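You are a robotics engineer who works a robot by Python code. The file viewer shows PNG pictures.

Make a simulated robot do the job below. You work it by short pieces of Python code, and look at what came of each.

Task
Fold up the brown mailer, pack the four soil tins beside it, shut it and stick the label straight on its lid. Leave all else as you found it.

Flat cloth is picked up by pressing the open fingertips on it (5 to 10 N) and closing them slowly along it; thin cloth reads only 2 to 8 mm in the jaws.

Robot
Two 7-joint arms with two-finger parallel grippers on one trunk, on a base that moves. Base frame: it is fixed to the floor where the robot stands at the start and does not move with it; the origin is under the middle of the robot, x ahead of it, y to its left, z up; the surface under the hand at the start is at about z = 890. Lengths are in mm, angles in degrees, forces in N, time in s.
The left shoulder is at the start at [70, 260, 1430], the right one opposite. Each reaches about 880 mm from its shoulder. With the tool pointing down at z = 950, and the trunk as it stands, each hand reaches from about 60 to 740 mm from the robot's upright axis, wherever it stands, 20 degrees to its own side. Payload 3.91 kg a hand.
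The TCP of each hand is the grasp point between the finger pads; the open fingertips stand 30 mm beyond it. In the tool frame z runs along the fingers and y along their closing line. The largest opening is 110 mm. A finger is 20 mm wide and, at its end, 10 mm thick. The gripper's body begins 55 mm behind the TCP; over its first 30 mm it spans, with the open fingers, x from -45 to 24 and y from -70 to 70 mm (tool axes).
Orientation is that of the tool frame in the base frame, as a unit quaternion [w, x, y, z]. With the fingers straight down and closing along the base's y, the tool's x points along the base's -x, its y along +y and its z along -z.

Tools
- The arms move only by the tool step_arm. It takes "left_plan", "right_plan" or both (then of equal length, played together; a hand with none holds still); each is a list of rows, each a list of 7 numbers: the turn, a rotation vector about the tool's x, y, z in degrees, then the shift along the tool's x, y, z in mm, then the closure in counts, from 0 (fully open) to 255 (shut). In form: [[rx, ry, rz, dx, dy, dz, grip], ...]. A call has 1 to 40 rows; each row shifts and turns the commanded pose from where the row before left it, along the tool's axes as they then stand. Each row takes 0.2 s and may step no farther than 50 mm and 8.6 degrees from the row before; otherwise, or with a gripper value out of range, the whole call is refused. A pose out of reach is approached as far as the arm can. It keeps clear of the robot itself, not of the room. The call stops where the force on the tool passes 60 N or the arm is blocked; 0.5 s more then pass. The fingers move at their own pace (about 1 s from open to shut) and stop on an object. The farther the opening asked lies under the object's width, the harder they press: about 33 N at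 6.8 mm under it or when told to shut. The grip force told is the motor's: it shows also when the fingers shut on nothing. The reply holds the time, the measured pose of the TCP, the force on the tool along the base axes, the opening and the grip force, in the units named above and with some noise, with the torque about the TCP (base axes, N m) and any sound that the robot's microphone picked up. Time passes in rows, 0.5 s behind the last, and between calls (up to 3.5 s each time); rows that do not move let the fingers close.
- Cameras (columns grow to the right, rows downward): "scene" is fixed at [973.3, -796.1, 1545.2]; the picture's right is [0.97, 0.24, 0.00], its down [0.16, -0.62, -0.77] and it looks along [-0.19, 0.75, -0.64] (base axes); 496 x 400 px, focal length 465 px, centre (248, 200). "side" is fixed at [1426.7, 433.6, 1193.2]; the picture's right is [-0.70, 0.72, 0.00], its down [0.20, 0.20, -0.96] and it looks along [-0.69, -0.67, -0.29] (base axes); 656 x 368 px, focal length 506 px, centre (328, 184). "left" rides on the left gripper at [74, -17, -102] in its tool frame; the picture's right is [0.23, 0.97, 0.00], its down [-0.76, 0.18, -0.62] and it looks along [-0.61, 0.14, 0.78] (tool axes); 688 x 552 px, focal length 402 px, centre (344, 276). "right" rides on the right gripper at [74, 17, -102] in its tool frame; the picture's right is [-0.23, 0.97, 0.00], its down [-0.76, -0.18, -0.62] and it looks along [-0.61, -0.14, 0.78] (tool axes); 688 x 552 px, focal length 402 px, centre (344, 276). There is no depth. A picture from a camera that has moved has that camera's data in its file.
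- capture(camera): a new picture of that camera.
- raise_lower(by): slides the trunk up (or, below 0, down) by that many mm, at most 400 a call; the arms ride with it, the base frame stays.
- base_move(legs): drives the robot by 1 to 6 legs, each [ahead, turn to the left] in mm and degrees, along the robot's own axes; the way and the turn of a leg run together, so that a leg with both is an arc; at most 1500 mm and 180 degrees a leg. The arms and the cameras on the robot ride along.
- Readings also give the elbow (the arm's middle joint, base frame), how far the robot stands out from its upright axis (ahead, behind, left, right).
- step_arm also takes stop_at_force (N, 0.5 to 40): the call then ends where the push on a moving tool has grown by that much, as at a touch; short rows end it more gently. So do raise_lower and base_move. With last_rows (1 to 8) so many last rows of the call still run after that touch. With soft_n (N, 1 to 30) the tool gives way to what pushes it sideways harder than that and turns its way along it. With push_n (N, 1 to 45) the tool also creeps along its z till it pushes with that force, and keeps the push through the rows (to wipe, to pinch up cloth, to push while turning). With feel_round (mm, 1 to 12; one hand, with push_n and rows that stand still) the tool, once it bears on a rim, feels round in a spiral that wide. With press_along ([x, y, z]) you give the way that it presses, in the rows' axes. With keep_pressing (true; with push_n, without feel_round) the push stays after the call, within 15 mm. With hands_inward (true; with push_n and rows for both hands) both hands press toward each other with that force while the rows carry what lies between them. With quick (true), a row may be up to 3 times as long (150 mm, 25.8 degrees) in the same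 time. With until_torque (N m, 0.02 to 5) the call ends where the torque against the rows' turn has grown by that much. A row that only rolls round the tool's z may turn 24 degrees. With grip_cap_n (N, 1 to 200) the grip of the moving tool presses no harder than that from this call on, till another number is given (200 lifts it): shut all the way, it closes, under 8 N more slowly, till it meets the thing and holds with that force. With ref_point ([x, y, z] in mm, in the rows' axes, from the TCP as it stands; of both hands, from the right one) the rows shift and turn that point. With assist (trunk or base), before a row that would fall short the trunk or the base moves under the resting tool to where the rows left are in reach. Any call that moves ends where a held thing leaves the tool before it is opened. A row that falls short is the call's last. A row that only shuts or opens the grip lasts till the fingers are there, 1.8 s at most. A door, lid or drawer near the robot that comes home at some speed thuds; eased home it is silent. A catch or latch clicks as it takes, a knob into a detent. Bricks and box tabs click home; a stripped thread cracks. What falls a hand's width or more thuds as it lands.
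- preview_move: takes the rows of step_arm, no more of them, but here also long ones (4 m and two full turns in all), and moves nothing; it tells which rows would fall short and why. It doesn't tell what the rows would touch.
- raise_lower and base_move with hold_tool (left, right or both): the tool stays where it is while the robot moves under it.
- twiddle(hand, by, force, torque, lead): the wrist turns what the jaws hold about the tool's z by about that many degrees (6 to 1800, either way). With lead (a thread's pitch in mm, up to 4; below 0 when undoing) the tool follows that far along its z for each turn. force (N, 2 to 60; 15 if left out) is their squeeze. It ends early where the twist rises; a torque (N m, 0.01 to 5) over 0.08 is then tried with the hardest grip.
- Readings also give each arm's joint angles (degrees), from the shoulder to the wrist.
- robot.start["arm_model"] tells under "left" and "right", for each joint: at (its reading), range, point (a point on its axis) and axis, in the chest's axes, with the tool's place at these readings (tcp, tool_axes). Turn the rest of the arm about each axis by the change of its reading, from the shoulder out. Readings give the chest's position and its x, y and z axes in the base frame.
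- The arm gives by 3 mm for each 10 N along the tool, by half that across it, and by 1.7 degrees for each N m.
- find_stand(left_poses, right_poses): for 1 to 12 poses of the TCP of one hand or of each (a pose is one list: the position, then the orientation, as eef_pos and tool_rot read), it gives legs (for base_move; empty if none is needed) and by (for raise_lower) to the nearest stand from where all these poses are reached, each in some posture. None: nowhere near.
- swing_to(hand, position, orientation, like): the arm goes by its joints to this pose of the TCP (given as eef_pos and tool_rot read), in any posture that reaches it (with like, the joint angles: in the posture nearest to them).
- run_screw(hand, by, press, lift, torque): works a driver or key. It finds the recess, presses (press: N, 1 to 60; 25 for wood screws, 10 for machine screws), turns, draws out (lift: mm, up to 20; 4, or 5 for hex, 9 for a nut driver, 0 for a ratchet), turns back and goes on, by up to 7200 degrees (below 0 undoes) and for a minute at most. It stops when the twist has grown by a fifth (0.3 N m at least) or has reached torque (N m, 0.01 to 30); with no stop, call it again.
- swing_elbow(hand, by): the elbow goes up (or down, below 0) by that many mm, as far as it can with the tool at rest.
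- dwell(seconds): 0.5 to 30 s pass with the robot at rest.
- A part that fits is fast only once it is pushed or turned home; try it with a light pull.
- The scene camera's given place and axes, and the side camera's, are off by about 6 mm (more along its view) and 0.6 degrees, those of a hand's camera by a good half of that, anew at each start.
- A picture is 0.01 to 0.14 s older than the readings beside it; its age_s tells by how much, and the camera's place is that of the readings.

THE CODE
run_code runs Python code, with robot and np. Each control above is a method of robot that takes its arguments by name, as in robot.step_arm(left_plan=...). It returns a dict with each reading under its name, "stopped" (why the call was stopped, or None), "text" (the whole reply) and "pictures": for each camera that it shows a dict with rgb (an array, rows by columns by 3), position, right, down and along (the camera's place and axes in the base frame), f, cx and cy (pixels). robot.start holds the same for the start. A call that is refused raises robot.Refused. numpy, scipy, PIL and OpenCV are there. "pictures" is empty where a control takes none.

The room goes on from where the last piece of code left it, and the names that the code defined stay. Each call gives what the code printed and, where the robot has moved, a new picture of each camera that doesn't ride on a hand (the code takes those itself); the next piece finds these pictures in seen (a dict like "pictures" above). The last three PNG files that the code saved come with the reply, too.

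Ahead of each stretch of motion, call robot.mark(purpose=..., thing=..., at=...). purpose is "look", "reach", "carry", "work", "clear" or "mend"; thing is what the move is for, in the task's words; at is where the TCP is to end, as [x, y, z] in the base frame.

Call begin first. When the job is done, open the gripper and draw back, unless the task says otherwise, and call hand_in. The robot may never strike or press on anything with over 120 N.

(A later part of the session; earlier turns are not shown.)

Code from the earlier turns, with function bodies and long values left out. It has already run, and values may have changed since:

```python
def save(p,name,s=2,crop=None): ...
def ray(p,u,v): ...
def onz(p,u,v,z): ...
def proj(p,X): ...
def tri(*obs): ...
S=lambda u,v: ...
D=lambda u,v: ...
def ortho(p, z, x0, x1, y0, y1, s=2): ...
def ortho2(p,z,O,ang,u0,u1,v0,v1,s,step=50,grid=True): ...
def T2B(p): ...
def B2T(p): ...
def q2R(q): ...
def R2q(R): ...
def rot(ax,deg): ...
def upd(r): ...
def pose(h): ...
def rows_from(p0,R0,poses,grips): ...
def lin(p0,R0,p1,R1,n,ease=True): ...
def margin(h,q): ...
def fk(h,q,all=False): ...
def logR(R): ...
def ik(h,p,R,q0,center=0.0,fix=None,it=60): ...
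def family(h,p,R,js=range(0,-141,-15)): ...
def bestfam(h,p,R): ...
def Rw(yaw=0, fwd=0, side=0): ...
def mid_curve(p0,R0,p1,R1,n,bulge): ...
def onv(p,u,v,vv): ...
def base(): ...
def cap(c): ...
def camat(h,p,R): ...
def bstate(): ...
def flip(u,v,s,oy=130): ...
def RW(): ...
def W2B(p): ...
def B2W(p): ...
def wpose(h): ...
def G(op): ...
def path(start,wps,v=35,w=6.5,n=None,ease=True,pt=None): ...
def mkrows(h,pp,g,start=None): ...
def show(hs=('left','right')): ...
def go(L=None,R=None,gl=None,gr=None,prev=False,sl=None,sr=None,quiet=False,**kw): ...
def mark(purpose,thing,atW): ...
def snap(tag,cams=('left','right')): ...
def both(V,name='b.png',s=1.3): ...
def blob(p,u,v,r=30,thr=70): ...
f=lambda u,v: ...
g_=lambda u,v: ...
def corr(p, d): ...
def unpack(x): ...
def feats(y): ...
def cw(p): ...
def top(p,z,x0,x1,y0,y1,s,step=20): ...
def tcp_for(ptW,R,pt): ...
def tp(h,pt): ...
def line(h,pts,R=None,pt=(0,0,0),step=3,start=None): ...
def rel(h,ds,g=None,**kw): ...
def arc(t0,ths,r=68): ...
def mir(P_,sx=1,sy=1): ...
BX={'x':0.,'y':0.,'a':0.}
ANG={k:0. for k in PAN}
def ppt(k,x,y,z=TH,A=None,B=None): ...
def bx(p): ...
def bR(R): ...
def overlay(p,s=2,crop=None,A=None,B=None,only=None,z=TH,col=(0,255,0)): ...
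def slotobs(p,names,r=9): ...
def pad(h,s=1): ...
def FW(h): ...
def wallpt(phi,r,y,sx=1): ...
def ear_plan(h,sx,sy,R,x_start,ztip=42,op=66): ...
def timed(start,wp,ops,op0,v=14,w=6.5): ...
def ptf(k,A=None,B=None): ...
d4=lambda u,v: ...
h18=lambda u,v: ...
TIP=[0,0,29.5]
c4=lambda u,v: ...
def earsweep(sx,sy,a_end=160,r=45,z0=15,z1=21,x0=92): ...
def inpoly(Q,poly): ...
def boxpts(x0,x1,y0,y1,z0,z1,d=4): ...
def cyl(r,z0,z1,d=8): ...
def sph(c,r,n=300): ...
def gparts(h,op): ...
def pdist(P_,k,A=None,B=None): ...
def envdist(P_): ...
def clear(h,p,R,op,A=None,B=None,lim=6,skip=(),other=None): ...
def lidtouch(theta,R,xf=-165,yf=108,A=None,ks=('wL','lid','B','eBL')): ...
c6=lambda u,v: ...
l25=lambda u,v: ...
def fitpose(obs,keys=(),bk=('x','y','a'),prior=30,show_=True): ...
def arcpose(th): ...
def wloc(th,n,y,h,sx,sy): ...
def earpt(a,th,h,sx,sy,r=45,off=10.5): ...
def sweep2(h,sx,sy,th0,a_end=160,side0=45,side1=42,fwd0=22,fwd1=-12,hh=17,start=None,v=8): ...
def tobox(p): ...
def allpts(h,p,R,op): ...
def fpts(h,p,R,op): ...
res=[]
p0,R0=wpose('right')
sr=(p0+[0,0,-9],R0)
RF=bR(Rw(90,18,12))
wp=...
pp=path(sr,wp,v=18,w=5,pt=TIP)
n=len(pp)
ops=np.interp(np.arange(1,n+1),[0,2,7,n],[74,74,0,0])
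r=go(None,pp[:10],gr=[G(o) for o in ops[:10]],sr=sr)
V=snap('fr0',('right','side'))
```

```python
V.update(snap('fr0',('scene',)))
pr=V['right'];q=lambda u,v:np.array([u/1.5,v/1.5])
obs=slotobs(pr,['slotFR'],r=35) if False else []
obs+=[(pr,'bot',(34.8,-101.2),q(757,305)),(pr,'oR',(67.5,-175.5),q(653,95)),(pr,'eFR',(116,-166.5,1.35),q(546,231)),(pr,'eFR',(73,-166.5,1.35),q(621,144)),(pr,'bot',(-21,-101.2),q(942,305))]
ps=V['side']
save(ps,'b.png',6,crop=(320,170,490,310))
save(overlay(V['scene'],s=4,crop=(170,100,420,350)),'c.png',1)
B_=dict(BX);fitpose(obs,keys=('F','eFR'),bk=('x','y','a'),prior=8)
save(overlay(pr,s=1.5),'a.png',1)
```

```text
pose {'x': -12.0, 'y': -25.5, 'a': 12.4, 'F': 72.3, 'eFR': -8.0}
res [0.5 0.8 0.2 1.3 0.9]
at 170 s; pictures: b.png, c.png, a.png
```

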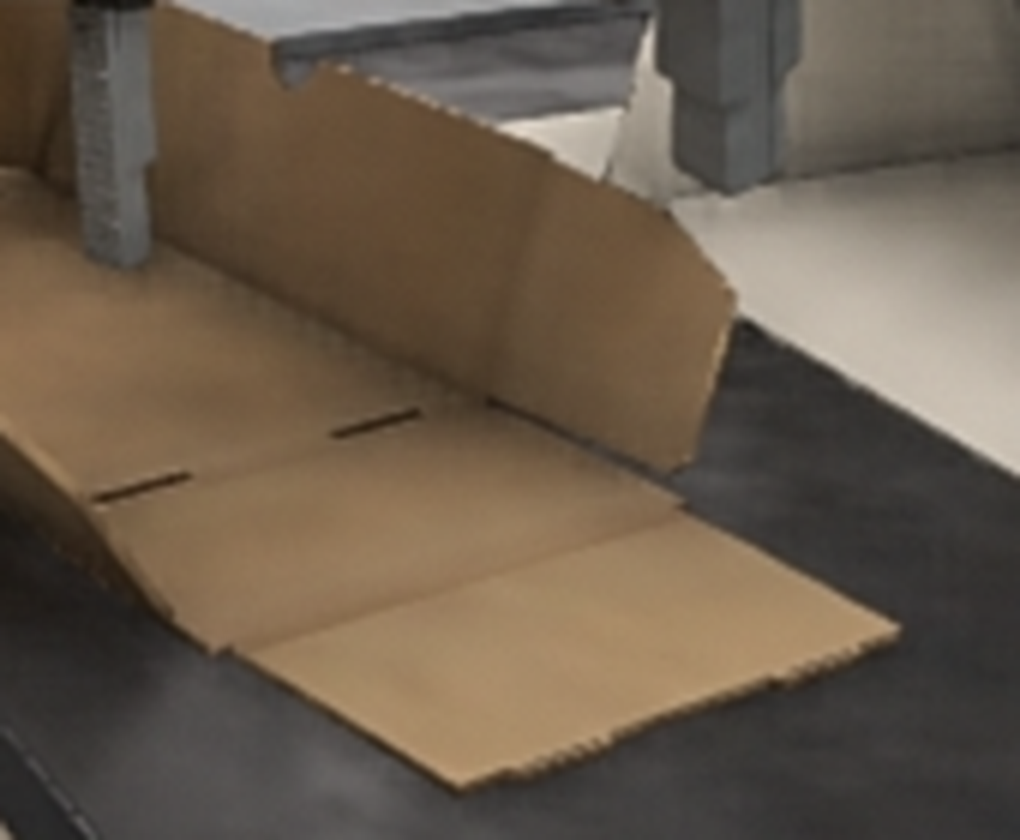

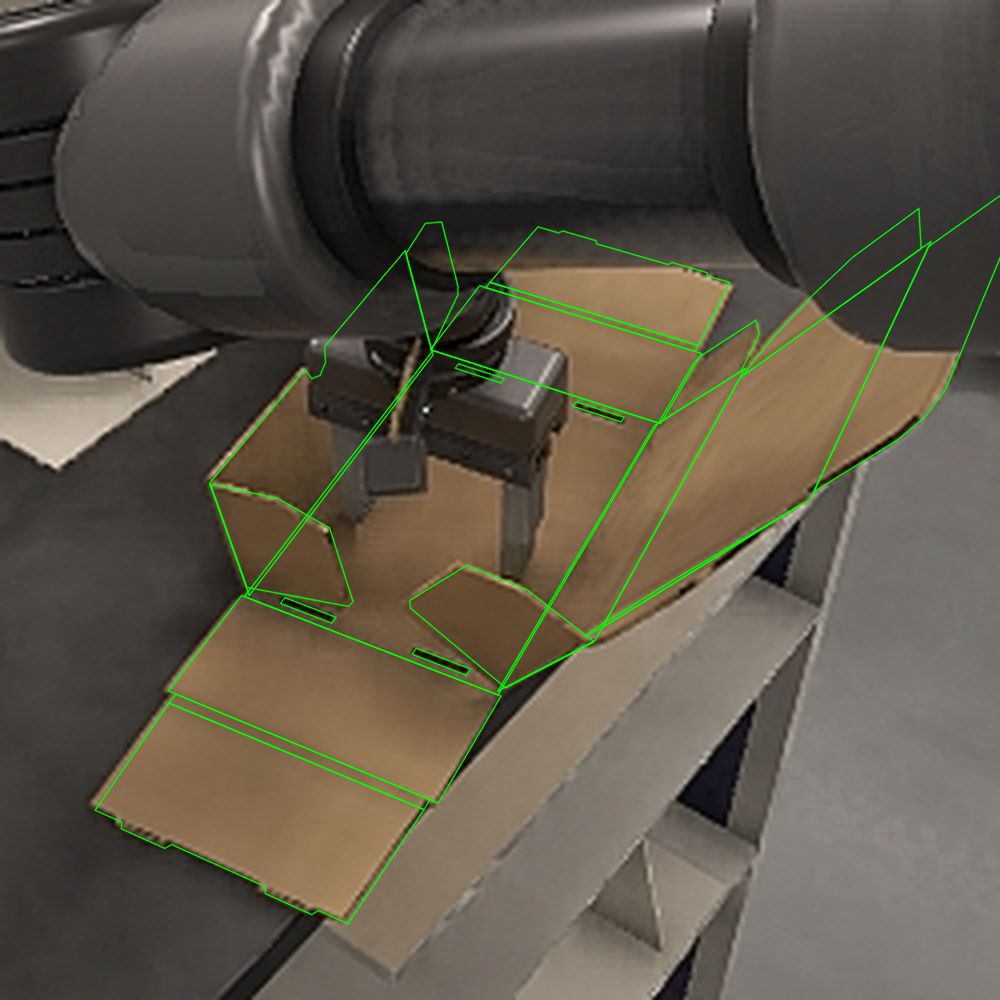

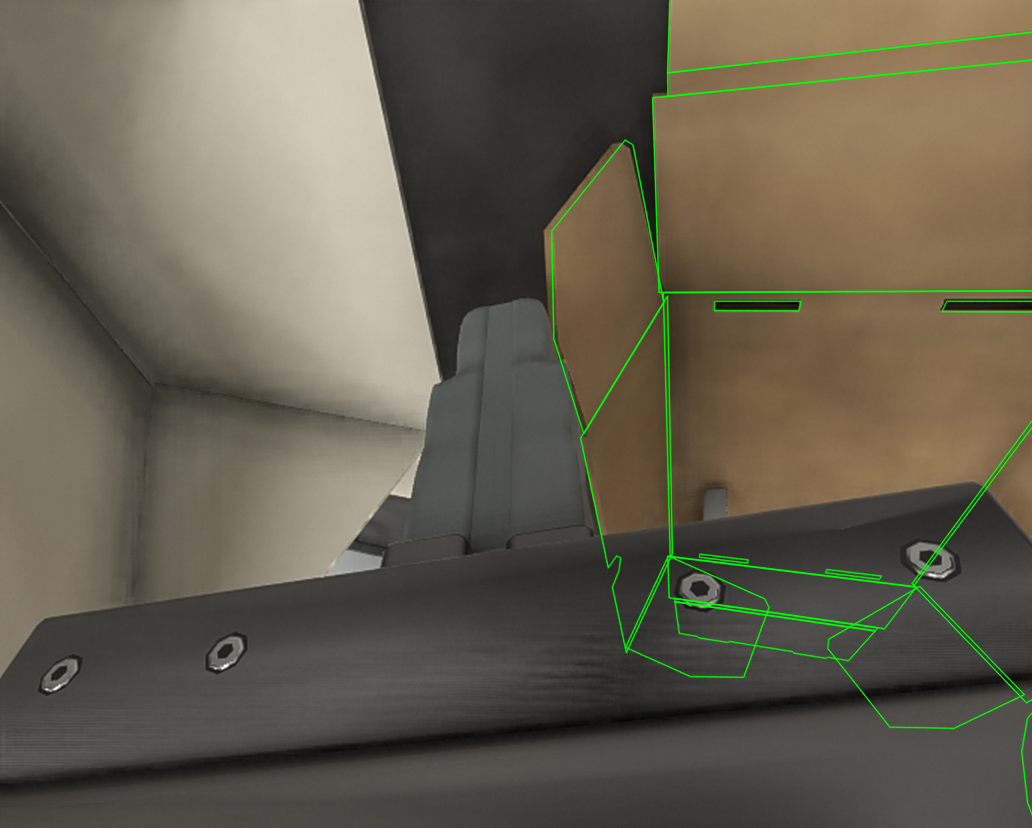

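```python
BXL=dict(B_);BXR=dict(BX)
tab=[(0,88,38,4,13),(20,90,33,-4,16),(40,90,28,-8,20),(60,90,24,-8,24),(80,86,20,-4,28),(100,80,18,2,32),(120,74,16,6,34),(140,69,15,8,34),(162,66,15,8,34)]
wps=[(bx([110,-151,62]),bR(Rw(90,18,12))),(bx([112,-150,44]),bR(Rw(90,18,12))),(bx([100,-150,40]),bR(Rw(90,15,12)))]
for a,th,hh,fw,sd in tab:
    off=np.interp(a,[0,50,90,130,180],[10.5,11.5,9,11,10.5])
    q=earpt(a,th,hh,1,-1,off=off);R=bR(Rw(90,fw,sd));wps.append((q,R));p=q-R@TIP
    print(a,th,tobox(q).round(0),clear('right',p,R,0,dict(ANG,F=th,eFR=a),other=('left',*wpose('left'),74)),round(envdist(allpts('right',p,R,0))['stand']))
pp=path(wpose('right'),wps,v=9,w=5,pt=TIP)
print(min(round(envdist(allpts('right',p,R,0))['stand']) for p,R in pp),len(pp))
r=robot.preview_move(right_plan=mkrows('right',pp,255));print(r['text'])
```

```text
0 88 [  78. -150.   39.] [('f+', 'eFR', -1.3)] 32
20 90 [  61. -151.   34.] [('f+', 'eFR', -1.2)] 35
40 90 [  46. -146.   29.] [('f+', 'eFR', -1.2), ('f-', 'eFR', 4.6)] 42
60 90 [  32. -136.   25.] [('f+', 'eFR', -1.2), ('f-', 'eFR', 2.3)] 54
80 86 [  25. -122.   24.] [('f+', 'eFR', -1.2), ('f-', 'eFR', 0.0)] 70
100 80 [  24. -106.   27.] [('f+', 'eFR', 0.4), ('f-', 'eFR', -1.1)] 81
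120 74 [ 28. -91.  29.] [('f+', 'eFR', 3.3), ('f-', 'eFR', -0.8)] 84
140 69 [ 37. -77.  29.] [('f-', 'eFR', 0.4)] 80
162 66 [ 50. -65.  25.] [('f-', 'eFR', 1.8)] 68
22 28
every row is in reach
at 170 s; pictures: scene, side
```

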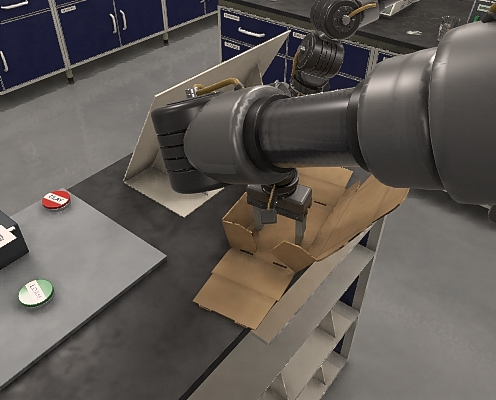

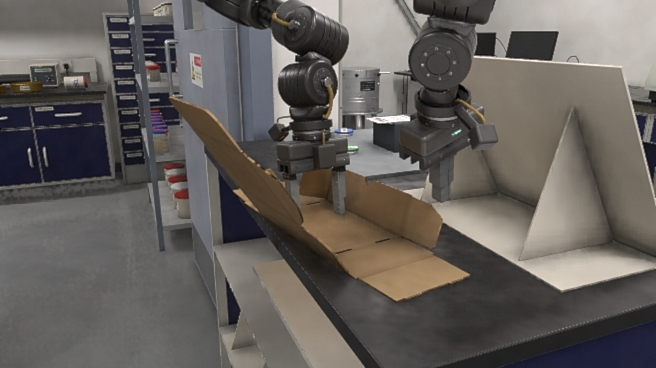

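```python
mark('work','far right ear of the mailer',pp[-1][0])
r=go(None,pp,gr=255,stop_at_force=7)
V=snap('fr1',('right','side'))
save(overlay(V['right'],s=1.5,A=dict(ANG,F=66,eFR=160)),'a.png',1)
```

```text
rows 28 t 178.0 stopped: None {'left_still pressing with': 22, "right joints allow a turn about the tool's z of": [180.0, -230.0], 'stops so far': '1, the hardest at 104 N'}
left tcp [-20.    5.5  33.6] tip [-19.1   1.5   3.9] z [0.03, -0.13, -0.99] x [-0.23, 0.96, -0.14] F [-5.1  2.6 22.7] op 73.6 0.0 q [64, 4, -99, 75, -64, -20, 78]
right tcp [ 50.8 -93.9  46.8] tip [ 50.7 -76.8  22.2] z [-0.01, 0.57, -0.82] x [0.25, -0.79, -0.55] F [-1.3  0.7  0.8] op 0.0 25.6 q [62, 25, -95, 73, -41, 6, 29]
at 178 s; pictures: scene, side, a.png
```

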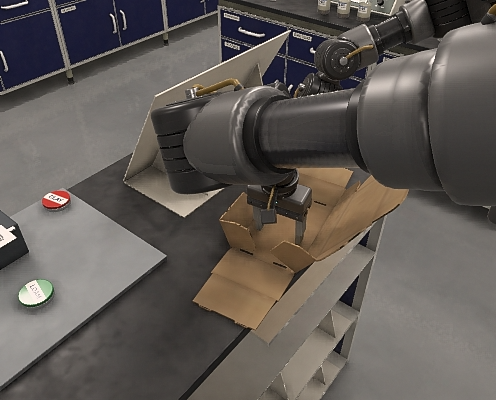

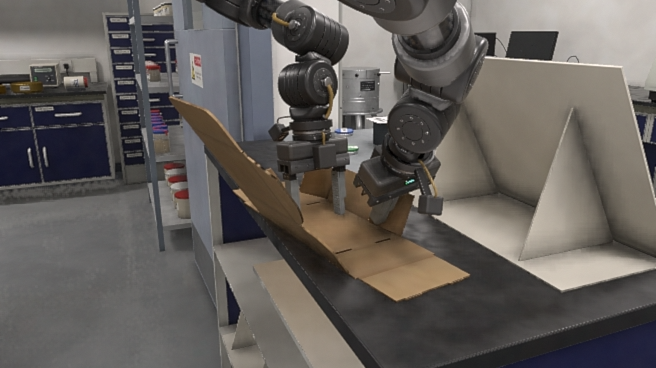

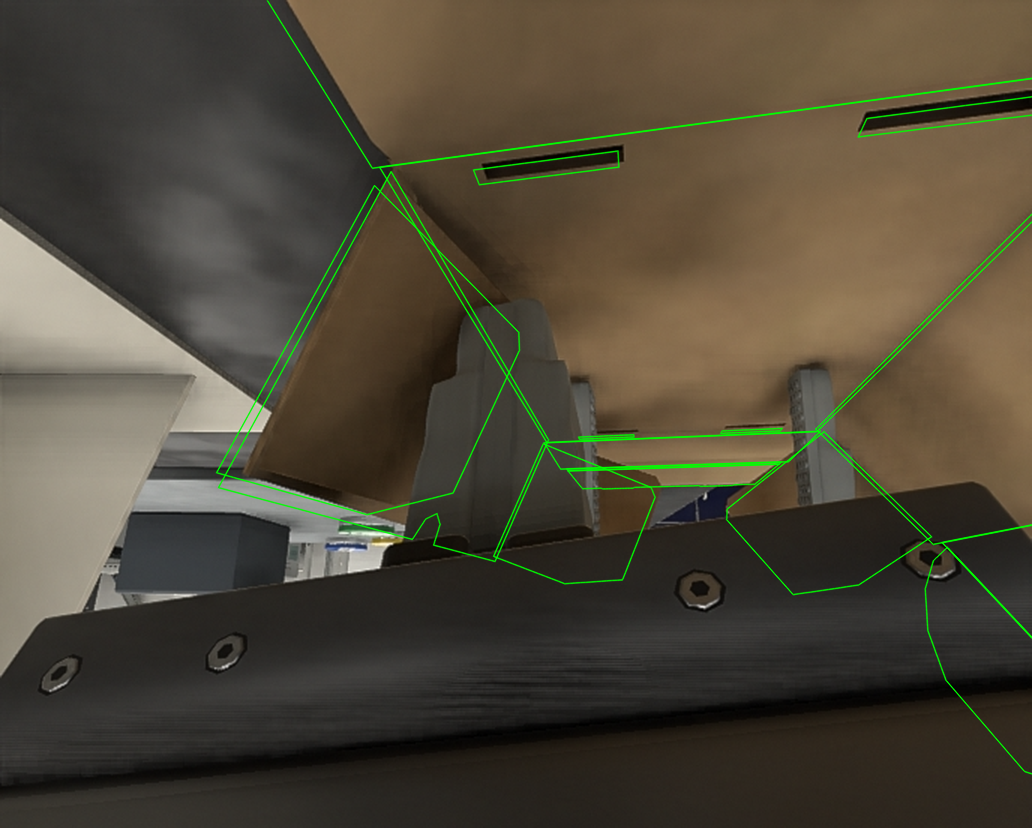

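```python
ANG.update(F=71,eFR=86)
wps=[]
for a,th,hh,fw,sd in [(140,70,15,8,35),(115,72,16,8,37),(90,73,17,10,40)]:
    wps.append((earpt(a,th,hh,1,-1,off=np.interp(a,[90,130,180],[9,11,10.5])),bR(Rw(90,fw,sd))))
RB=bR(Rw(90,28,40))
wps+=[(bx([18,-137,30]),bR(Rw(90,13,40))),(bx([-35,-178,28]),bR(Rw(90,20,40))),(bx([-88,-185,25]),RB),(bx([-108,-172,22]),RB),(bx([-106,-151,19]),RB)]
pp=path(wpose('right'),wps,v=17,w=5,pt=TIP)
for p,R in pp: print(tobox(p+R@TIP).round(0),clear('right',p,R,0,skip=('eFR',)))
r=robot.preview_move(right_plan=mkrows('right',pp,255));print(r['text'])
```

```text
[ 43. -69.  26.] []
[ 36. -77.  28.] []
[ 30. -88.  30.] []
[  28. -101.   31.] []
[  27. -116.   31.] []
[  22. -130.   30.] []
[  14. -143.   30.] []
[   2. -156.   29.] []
[ -12. -166.   29.] []
[ -27. -175.   28.] []
[ -41. -180.   28.] []
[ -57. -184.   27.] []
[ -73. -186.   26.] []
[ -87. -185.   25.] []
[-101. -179.   24.] []
[-108. -171.   22.] []
[-108. -162.   20.] []
[-106. -151.   19.] [('f-', 'eBR', 5.5)]
every row is in reach
at 178 s; pictures: scene, side
```

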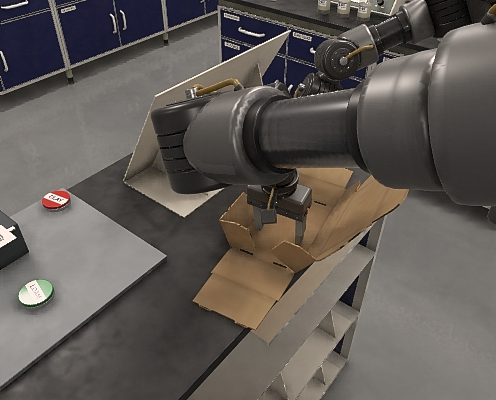

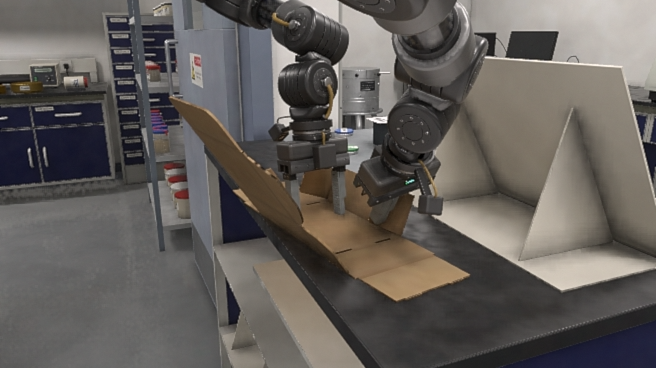

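```python
mark('reach','back right ear of the mailer',pp[-1][0])
r=go(None,pp,gr=255)
V=snap('br0',('right','side'))
save(overlay(V['right'],s=1.5),'a.png',1)
```

```text
rows 18 t 182.0 stopped: None {'left_still pressing with': 22, "right joints allow a turn about the tool's z of": [180.0, -180.0], 'stops so far': '1, the hardest at 104 N'}
left tcp [-20.    5.4  33.6] tip [-19.1   1.5   3.9] z [0.03, -0.13, -0.99] x [-0.23, 0.96, -0.14] F [-5.7  3.3 20.8] op 73.6 0.1 q [64, 4, -100, 75, -64, -20, 78]
right tcp [ -90.2 -217.    39.6] tip [ -83.7 -195.9   19.3] z [0.22, 0.7, -0.68] x [0.46, -0.68, -0.56] F [-0.3  1.5 -0.2] op 0.0 25.5 q [42, 56, -94, 104, -12, -2, 3]
at 182 s; pictures: scene, side, a.png
```

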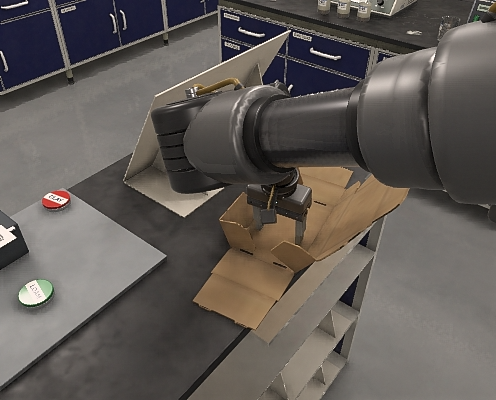

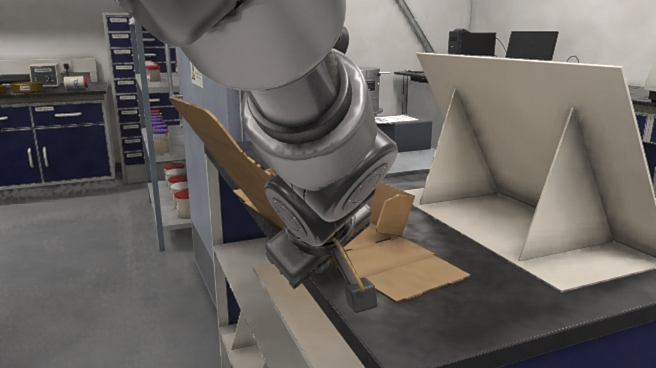

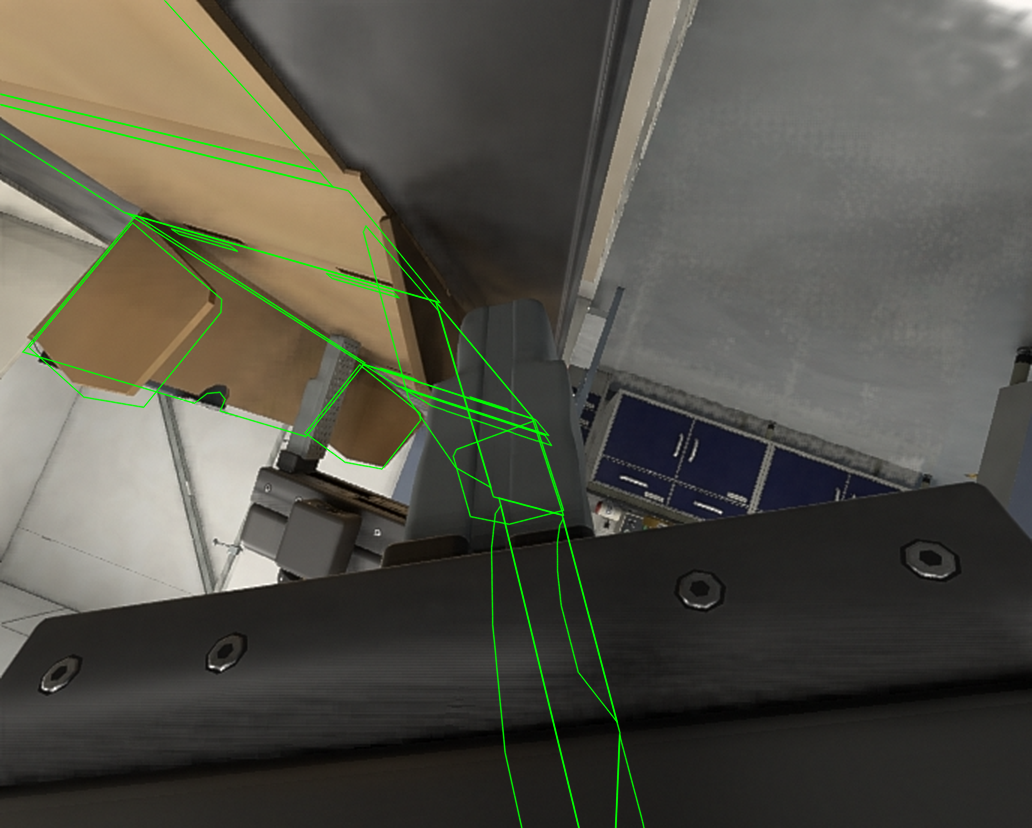

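```python
pr2=V['right']
obs2=[(pr2,'bot',(34.8,-101.2),q_) for q_ in [np.array([208,235.5])/1.5]]+[(pr2,'oR',(-67.5,-175.5),np.array([357,175])/1.5),(pr2,'sR',(-63.5,-175.5),np.array([344,172])/1.5),(pr2,'bot',(-21,-101.2),np.array([337,269])/1.5),(pr2,'eFR',(116,-166.5,0),np.array([133,394])/1.5),(pr2,'eFR',(73,-166.5,0),np.array([208,301])/1.5),(pr2,'F',(133.5,-105,0),np.array([30,338])/1.5)]
fitpose(obs2,keys=('F','eFR'),bk=('x','y','a','z'),prior=4)
save(overlay(pr2,s=1.5),'a.png',1)
zfit=BX['z'];BX['z']=0
wps=[];
tab=[(0,62,15,26,40),(20,66,15,20,41),(40,68,15,12,42),(60,68,15,4,43),(80,64,15,-4,43),(100,58,14,-10,43),(120,54,14,-14,42),(140,51,14,-16,42),(163,49,14,-16,42)]
for a,th,hh,fw,sd in tab:
    off=np.interp(a,[0,50,90,130,180],[10.5,11,8,10,10.5])
    q=earpt(a,th,hh,-1,-1,off=off);q[2]=max(q[2],14);R=bR(Rw(90,fw,sd));wps.append((q,R));p=q-R@TIP
    print(a,th,tobox(q).round(0),clear('right',p,R,0,dict(ANG,B=th,eBR=a),other=('left',*wpose('left'),74)),clear('right',p,R,0,dict(ANG,B=th+10,eBR=a),skip=('eBR',)))
pp=path(wpose('right'),wps,v=8,w=5,pt=TIP)
r=robot.preview_move(right_plan=mkrows('right',pp,255));print(r['text'])
```

```text
pose {'x': -14.6, 'y': -24.3, 'a': 13.1, 'z': -3.8, 'F': 69.3, 'eFR': 82.0}
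res [2.6 0.6 0.9 0.3 0.7 1.7 0.6]
0 62 [ -82. -150.   14.] [('f+', 'eBR', 5.9), ('f-', 'eBR', -1.1)] []
20 66 [ -67. -150.   17.] [('f-', 'eBR', -1.3)] []
40 68 [ -53. -146.   23.] [('f+', 'eBR', 4.2), ('f-', 'eBR', -1.3)] []
60 68 [ -40. -136.   28.] [('f+', 'eBR', 1.9), ('f-', 'eBR', -1.2)] []
80 64 [ -34. -121.   34.] [('f+', 'eBR', -0.0), ('f-', 'eBR', -1.3)] []
100 58 [ -35. -105.   37.] [('f+', 'eBR', -0.1), ('f-', 'eBR', 1.1)] []
120 54 [-39. -90.  38.] [('f+', 'eBR', 1.6), ('f-', 'eBR', 4.5)] []
140 51 [-46. -77.  35.] [('f+', 'eBR', 4.2)] []
163 49 [-58. -64.  27.] [('f+', 'eBR', 1.3), ('f-', 'eBR', 5.9)] []
every row is in reach
at 182 s; pictures: scene, side, a.png
```

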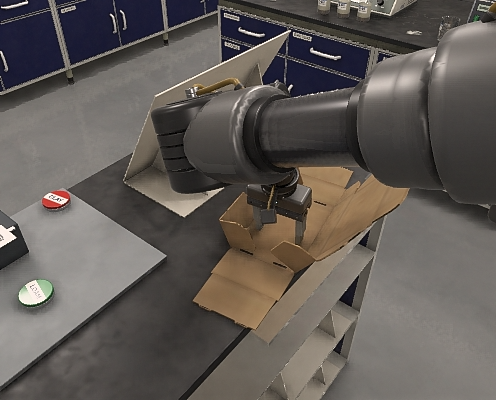

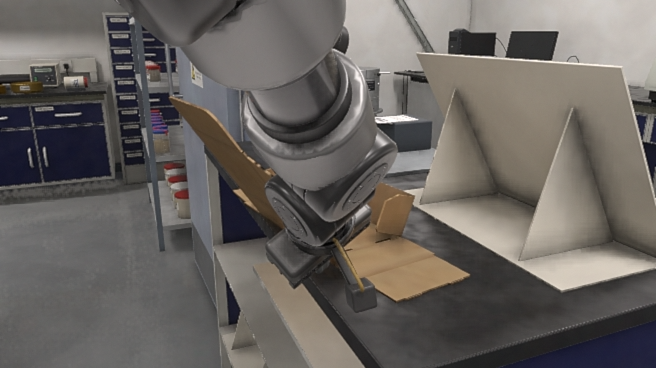

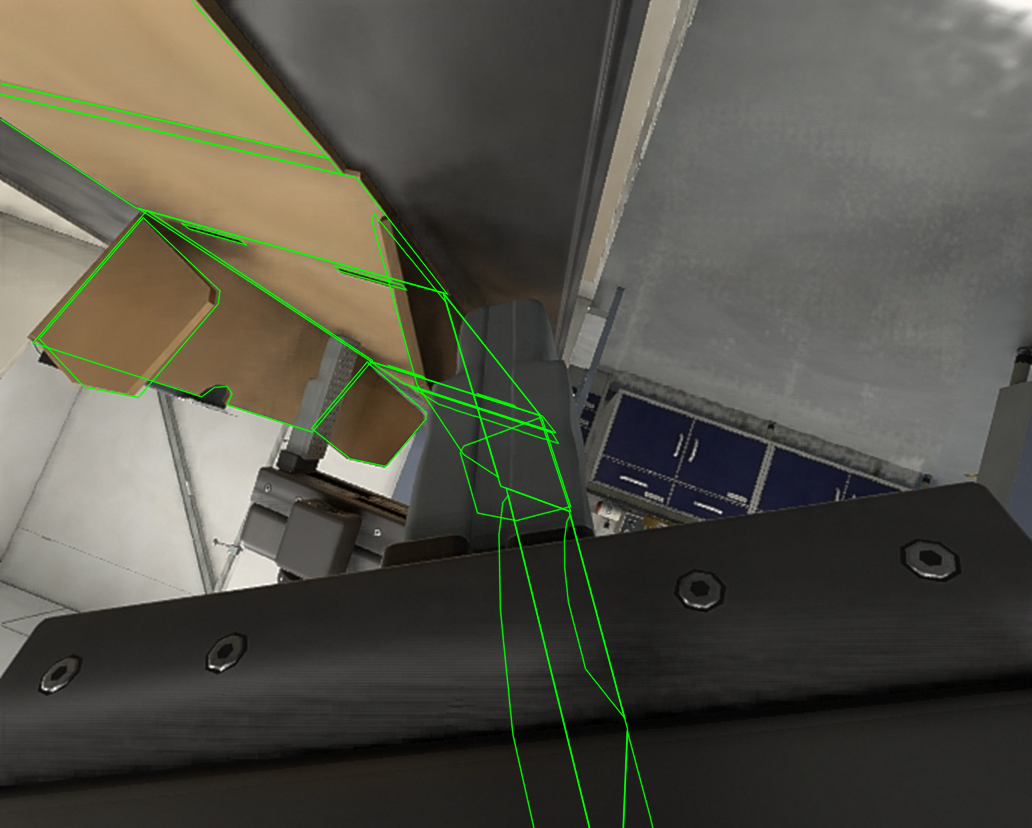

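```python
mark('work','back right ear of the mailer',pp[-1][0])
r=go(None,pp,gr=255,stop_at_force=7)
V=snap('br1',('right','side'))
save(overlay(V['right'],s=1.5,A=dict(ANG,B=50,eBR=160)),'a.png',1)
```

```text
rows 24 t 183.6 stopped: stopped in row 5 (right hand): the force on the tool changed by as much as was asked; the commanded pose now lies on the row's line, as far along as the tool got {'left_still pressing with': 22, "right joints allow a turn about the tool's z of": [180.0, -190.0], 'stops so far': '1, the hardest at 104 N', 'stopped in row 5 (right hand)': "the force on the tool changed by as much as was asked; the commanded pose now lies on the row's line, as far along as the tool got"}
left tcp [-19.9   5.3  33.6] tip [-19.    1.4   3.9] z [0.03, -0.13, -0.99] x [-0.23, 0.96, -0.14] F [-2.2  3.  18.6] op 73.6 0.0 q [64, 4, -100, 75, -64, -20, 78]
right tcp [ -76.5 -212.9   36.6] tip [ -70.8 -191.7   16.1] z [0.19, 0.71, -0.68] x [0.45, -0.68, -0.58] F [-0.6 -1.7  2.7] op 0.0 25.6 q [44, 54, -94, 101, -15, 0, 5]
at 184 s; pictures: scene, side, a.png
```

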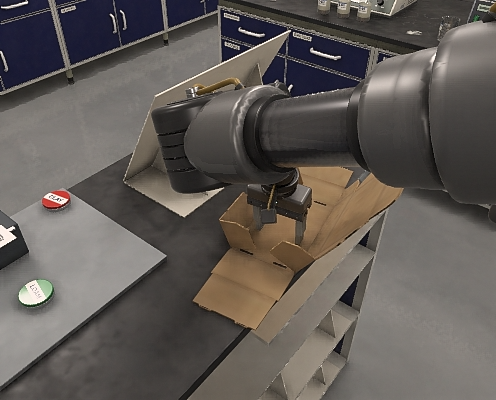

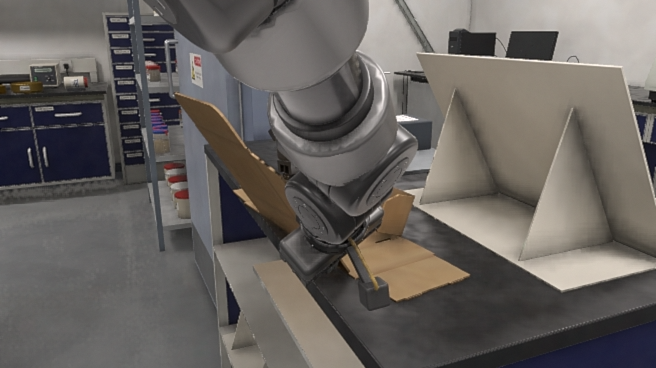

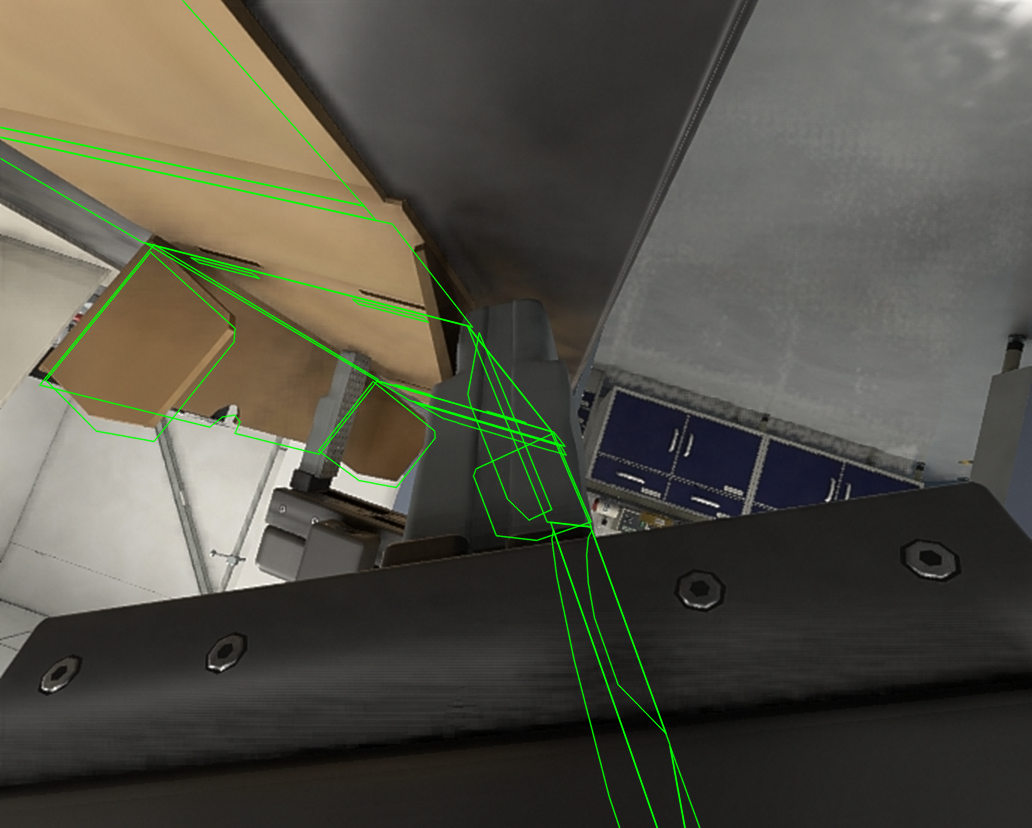

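```python
p0,R0=wpose('right');t0=p0+R0@TIP;print(tobox(t0))
wps=[(t0-R0[:,2]*11,bR(Rw(90,31,40)))]
tab=[(0,68,22,33,40,53),(20,73,20,28,41,51),(40,72,17,17,42,48),(60,69,15,6,43,46),(80,64,15,-4,43,45),(100,58,14,-10,43,45),(120,54,14,-14,42,45),(140,51,14,-16,42,45),(163,49,14,-16,42,45)]
for a,th,hh,fw,sd,rr in tab:
    off=np.interp(a,[0,50,90,130,180],[10.5,11,8,10,10.5])
    q=earpt(a,th,hh,-1,-1,r=rr,off=off);R=bR(Rw(90,fw,sd));wps.append((q,R));p=q-R@TIP
    g=gparts('right',0);F_=np.vstack([g['f+'],g['f-']]);sh=F_[F_[:,2]<3.1]@R.T+p
    print(a,th,tobox(q).round(0),'shoulder',pdist(sh,'eBR',dict(ANG,B=th,eBR=a)).min().round(1),clear('right',p,R,0,dict(ANG,B=th+6,eBR=a),skip=('eBR',)))
pp=path(wpose('right'),wps,v=8,w=5,pt=TIP)
r=robot.preview_move(right_plan=mkrows('right',pp,255));print(r['text'])
if 'every row' in r['text']:
    mark('work','back right ear of the mailer',pp[-1][0])
    r=go(None,pp,gr=255,stop_at_force=7)
    V=snap('br1',('right','side'))
    save(overlay(V['right'],s=1.5,A=dict(ANG,B=50,eBR=160)),'a.png',1)
```

```text
[ -92.9 -150.6   16.5]
0 68 [ -84. -158.   18.] shoulder 1.3 []
20 73 [ -65. -156.   23.] shoulder 2.5 []
40 72 [ -50. -148.   24.] shoulder 3.9 []
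60 69 [ -39. -136.   28.] shoulder 8.7 []
80 64 [ -34. -121.   34.] shoulder 13.3 []
100 58 [ -35. -105.   37.] shoulder 17.1 []
120 54 [-39. -90.  38.] shoulder 21.1 []
140 51 [-46. -77.  35.] shoulder 24.8 []
163 49 [-58. -64.  27.] shoulder 17.6 []
every row is in reach
rows 25 t 191.0 stopped: None {'left_still pressing with': 22, "right joints allow a turn about the tool's z of": [150.0, -240.0], 'stops so far': '1, the hardest at 104 N'}
left tcp [-19.    5.8  32.4] tip [-18.1   1.8   2.7] z [0.03, -0.13, -0.99] x [-0.23, 0.96, -0.14] F [-4.5  3.  21.8] op 73.9 0.0 q [64, 4, -100, 75, -64, -20, 78]
right tcp [ -46.  -117.3   47.8] tip [-56.6 -99.2  26.4] z [-0.35, 0.61, -0.71] x [-0.01, -0.76, -0.65] F [ 0.6 -0.9  1.3] op 0.0 25.8 q [60, 28, -95, 76, -52, 22, 39]
at 191 s; pictures: scene, side, a.png
```

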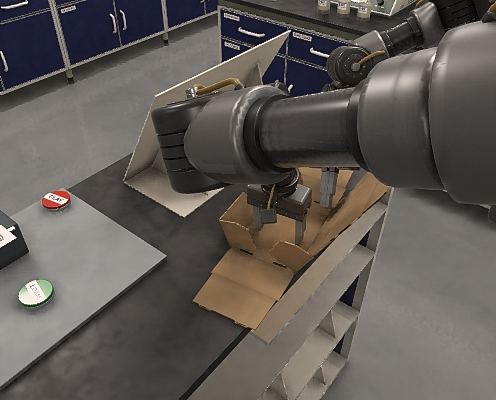

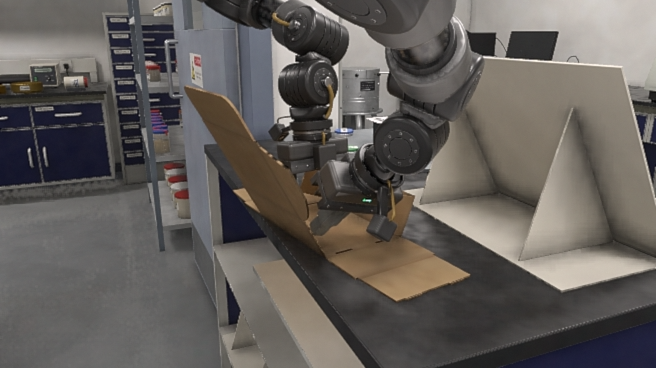

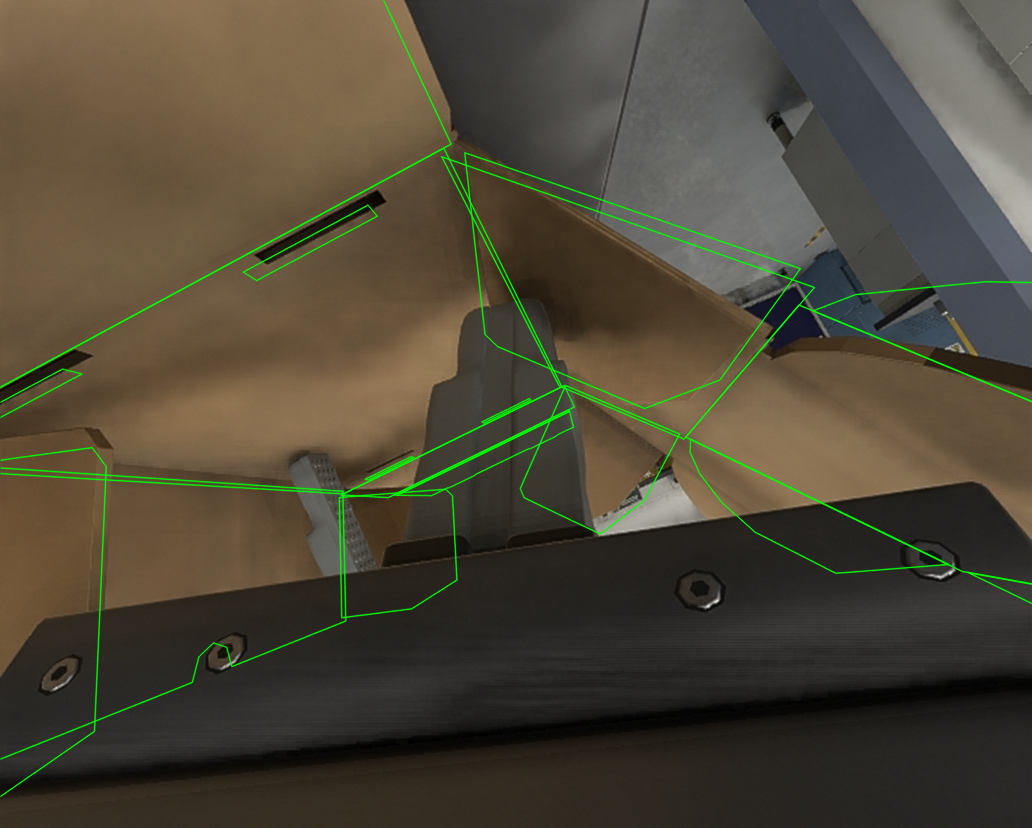

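```python
ANG.update(B=57,F=70,eFR=82)
RH=bR(Rw(90,0,15))
wps=[(bx([-42,-68,32]),bR(Rw(90,-14,38))),(bx([-24,-66,34]),bR(Rw(90,-10,29))),(bx([-8,-56,30]),bR(Rw(90,-4,20))),(bx([0,-44,18]),RH),(bx([0,-40,7]),RH)]
pp=path(wpose('right'),wps,v=11,w=5,pt=TIP)
n=len(pp);ops=np.interp(np.arange(1,n+1)/n,[0,0.55,0.92,1],[0,0,66,66]);e=162
for (p,R),op in zip(pp,ops):
    while e>86 and not [c for c in clear('right',p,R,op,dict(ANG,eBR=e-3),lim=0.5) if c[1]=='eBR']: e-=3
    print(tobox(p+R@TIP).round(0),round(op),e,clear('right',p,R,op,dict(ANG,eBR=e),skip=('eBR',),other=('left',*wpose('left'),74)))
r=robot.preview_move(right_plan=mkrows('right',pp,255));print(r['text'])
```

```text
[-52. -65.  29.] 0 159 []
[-45. -67.  31.] 0 147 []
[-38. -68.  33.] 0 141 []
[-30. -68.  34.] 0 138 []
[-22. -65.  34.] 0 132 []
[-15. -62.  33.] 0 84 []
[ -9. -57.  30.] 15 84 []
[ -4. -50.  26.] 32 84 []
[ -0. -45.  19.] 48 84 [('hands', 20)]
[  0. -42.  13.] 64 84 [('hands', 15)]
[  0. -40.   7.] 66 84 [('f+', 'bot', 1.8), ('f-', 'bot', 1.8), ('hands', 12)]
every row is in reach
at 191 s; pictures: scene, side
```

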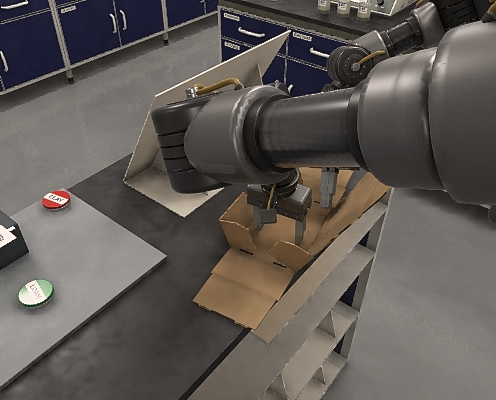

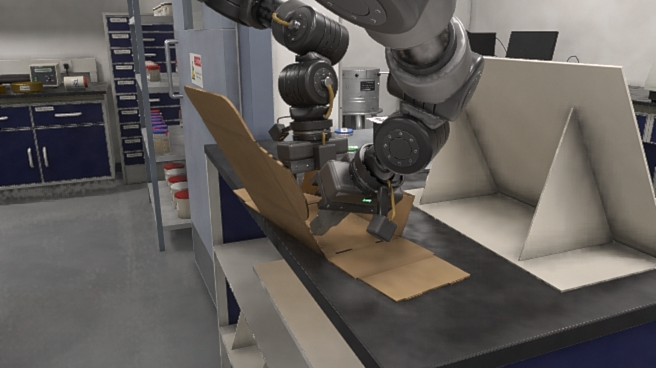

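```python
RH=bR(Rw(90,0,17))
wps=[(bx([-43,-72,33]),bR(Rw(90,-14,38))),(bx([-29,-80,38]),bR(Rw(90,-10,30))),(bx([-12,-74,37]),bR(Rw(90,-5,22))),(bx([-2,-55,26]),RH),(bx([0,-47,16]),RH),(bx([0,-46,7]),RH)]
pp=path(wpose('right'),wps,v=11,w=5,pt=TIP)
n=len(pp);ops=np.interp(np.arange(1,n+1)/n,[0,0.6,0.95,1],[0,0,66,66]);e=162;bad=[]
for (p,R),op in zip(pp,ops):
    while e>86 and not [c for c in clear('right',p,R,op,dict(ANG,eBR=e-3),lim=0.5) if c[1]=='eBR']: e-=3
    c=clear('right',p,R,op,dict(ANG,eBR=e),skip=('eBR','bot'),other=('left',*wpose('left'),74));print(tobox(p+R@TIP).round(0),round(op),e,c);bad+=[x for x in c if x[0]!='hands' or x[1]<16]
if not bad:
    mark('work','hold the mailer down',pp[-1][0])
    r=go(None,pp,gr=[G(o) for o in ops],stop_at_force=8,quiet=True)
    if not r['stopped']:
        r=rel('right',[[0,0,0]]*4,push_n=22,along=[0,0,-1],keep_pressing=True)
    V=snap('hold_r',('left','right','scene','side'))
    ANG.update(eBR=86,B=55)
    save(overlay(V['side'],s=3,crop=(140,60,520,320)),'a.png',1)
    save(overlay(V['scene'],s=4,crop=(170,100,420,350)),'b.png',1)
```

```text
[-53. -67.  29.] 0 156 []
[-46. -70.  32.] 0 147 []
[-40. -74.  34.] 0 138 []
[-33. -78.  37.] 0 132 []
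[-26. -80.  38.] 0 126 []
[-16. -77.  37.] 0 120 []
[-10. -71.  36.] 0 84 []
[ -5. -63.  32.] 13 84 []
[ -2. -55.  26.] 28 84 []
[ -0. -49.  20.] 44 84 []
[  0. -47.  13.] 60 84 [('hands', 23)]
[ -0. -46.   7.] 66 84 [('hands', 22)]
rows 12 t 195.4 stopped: None {'left_still pressing with': 22, "right joints allow a turn about the tool's z of": [140.0, -240.0], 'stops so far': '1, the hardest at 104 N'}
rows 4 t 196.6 stopped: None {'left_mean force': [0.52, -3.49, 20.81], 'left_still pressing with': 22, 'right_mean force': [2.62, 1.09, 16.33], 'right_still pressing with': 22, "right joints allow a turn about the tool's z of": [150.0, -240.0], 'stops so far': '1, the hardest at 104 N'}
left tcp [-18.9   5.8  32.4] tip [-18.    1.8   2.7] z [0.03, -0.13, -0.99] x [-0.23, 0.96, -0.14] F [-0.9  3.7 23.6] op 73.9 0.1 q [64, 4, -100, 74, -64, -20, 78]
right tcp [ -0.9 -75.4  32.5] tip [ -2.8 -66.8   3.8] z [-0.06, 0.29, -0.96] x [0.21, -0.93, -0.29] F [-2.7 -3.  22.8] op 66.2 0.0 q [65, 17, -101, 78, -55, -7, 45]
at 197 s; pictures: scene, side, a.png, b.png
```

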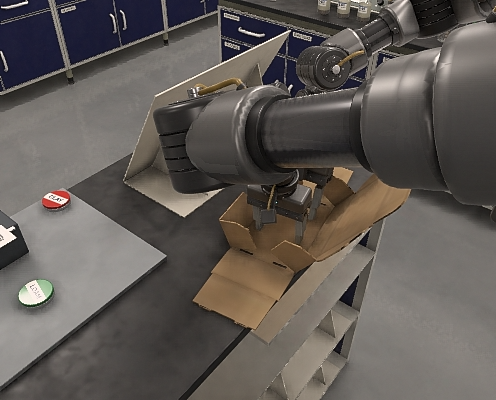

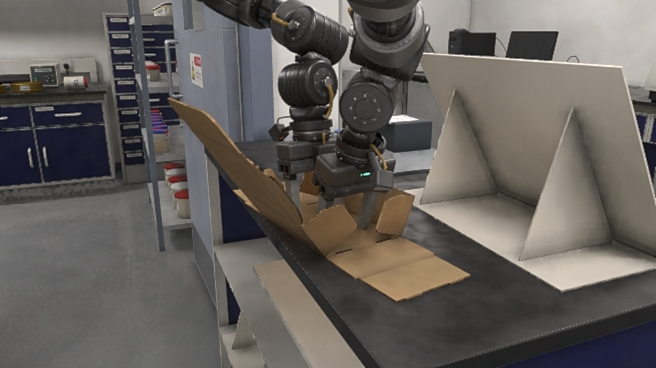

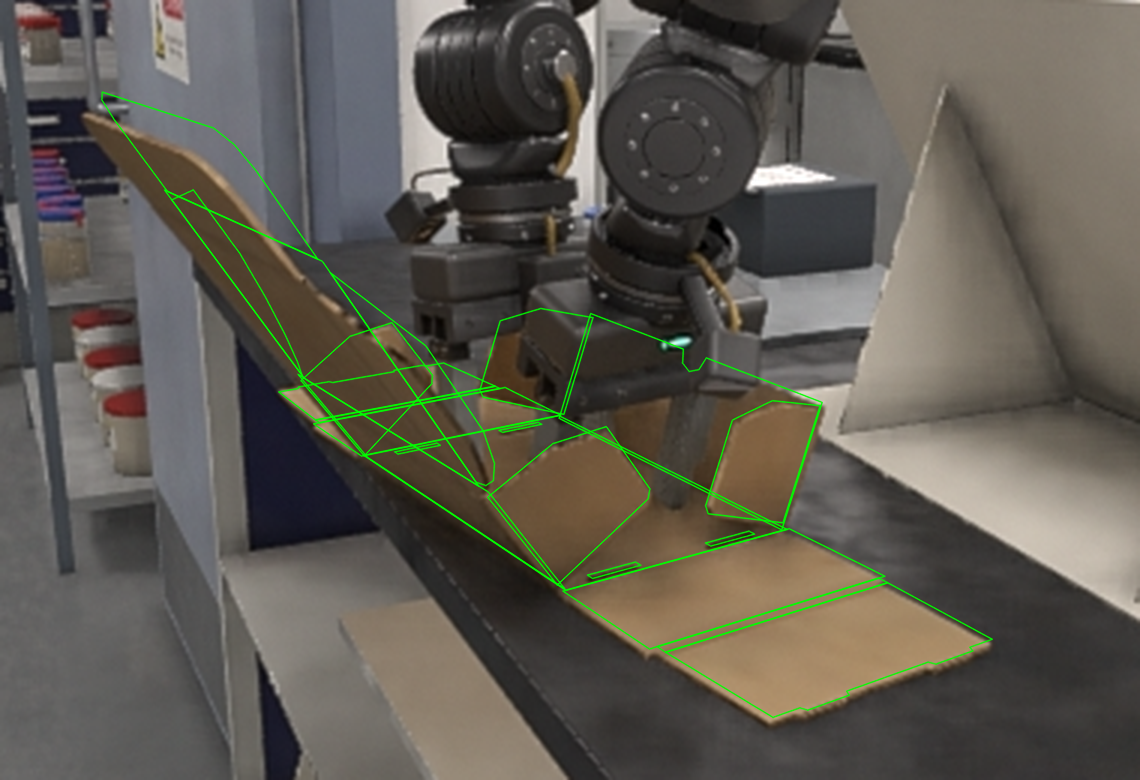

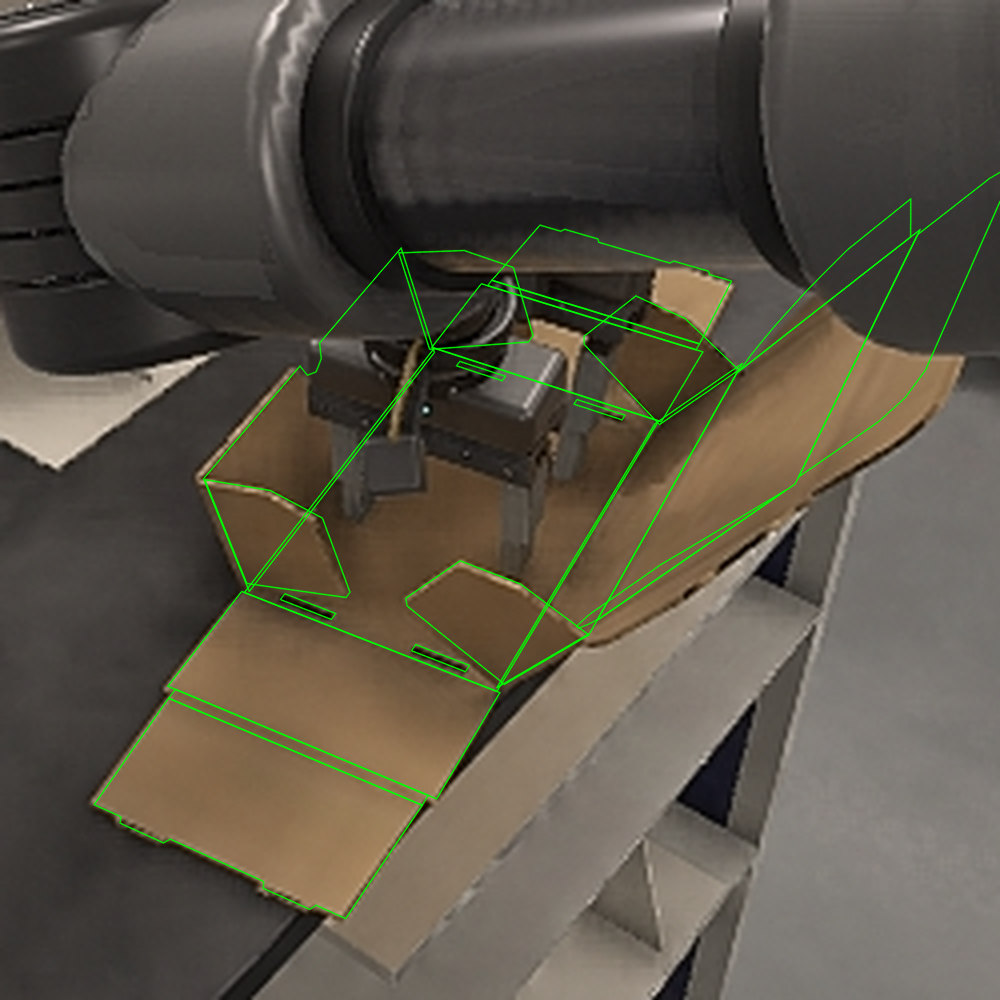

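```python
BX.update(x=-15.3,y=-23.4,a=13.2,z=0,r=0);ANG.update(B=51,F=69,eBR=84,eFR=82,eBL=84,eFL=87)
def RS_(t,sk=0): return bR(rot([0,0,1],sk)@Rw(-180,0,-t))
for t in (55,62,70):
  for sk in (0,15,30):
    R=RS_(t,sk)
    # x as near the bench as 3 mm, z as high as 1.5 mm under the flap
    for x in np.arange(-48,-75,-0.5):
        if envdist(fpts('left',bx([x,231,-20])-R@TIP,R,0))['table']>3: break
    for z in np.arange(-8,-40,-0.5):
        p=bx([x,231,z])-R@TIP
        if pdist(fpts('left',p,R,0),'iL').min()>1.5: break
    print(t,sk,x,z,{k:round(envdist(v@R.T+p)['table']) for k,v in gparts('left',0).items()})
```

```text
55 0 -60.0 -33.5 {'f+': 3, 'f-': 4, 'body': 5, 'cam': 13, 'wrist': 46}
55 15 -60.5 -32.5 {'f+': 3, 'f-': 6, 'body': 26, 'cam': 14, 'wrist': 73}
55 30 -60.0 -31.5 {'f+': 3, 'f-': 7, 'body': 44, 'cam': 28, 'wrist': 103}
62 0 -59.5 -29.5 {'f+': 3, 'f-': 4, 'body': 4, 'cam': 0, 'wrist': 30}
62 15 -60.0 -20.5 {'f+': 3, 'f-': 5, 'body': 28, 'cam': 9, 'wrist': 70}
62 30 -59.5 -20.0 {'f+': 3, 'f-': 6, 'body': 48, 'cam': 27, 'wrist': 104}
70 0 -59.5 -17.5 {'f+': 3, 'f-': 4, 'body': 5, 'cam': -8, 'wrist': 19}
70 15 -59.5 -17.0 {'f+': 3, 'f-': 5, 'body': 27, 'cam': -6, 'wrist': 60}
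70 30 -58.5 -17.0 {'f+': 3, 'f-': 5, 'body': 47, 'cam': 22, 'wrist': 100}
at 197 s; pictures: none, as the robot has not moved
```

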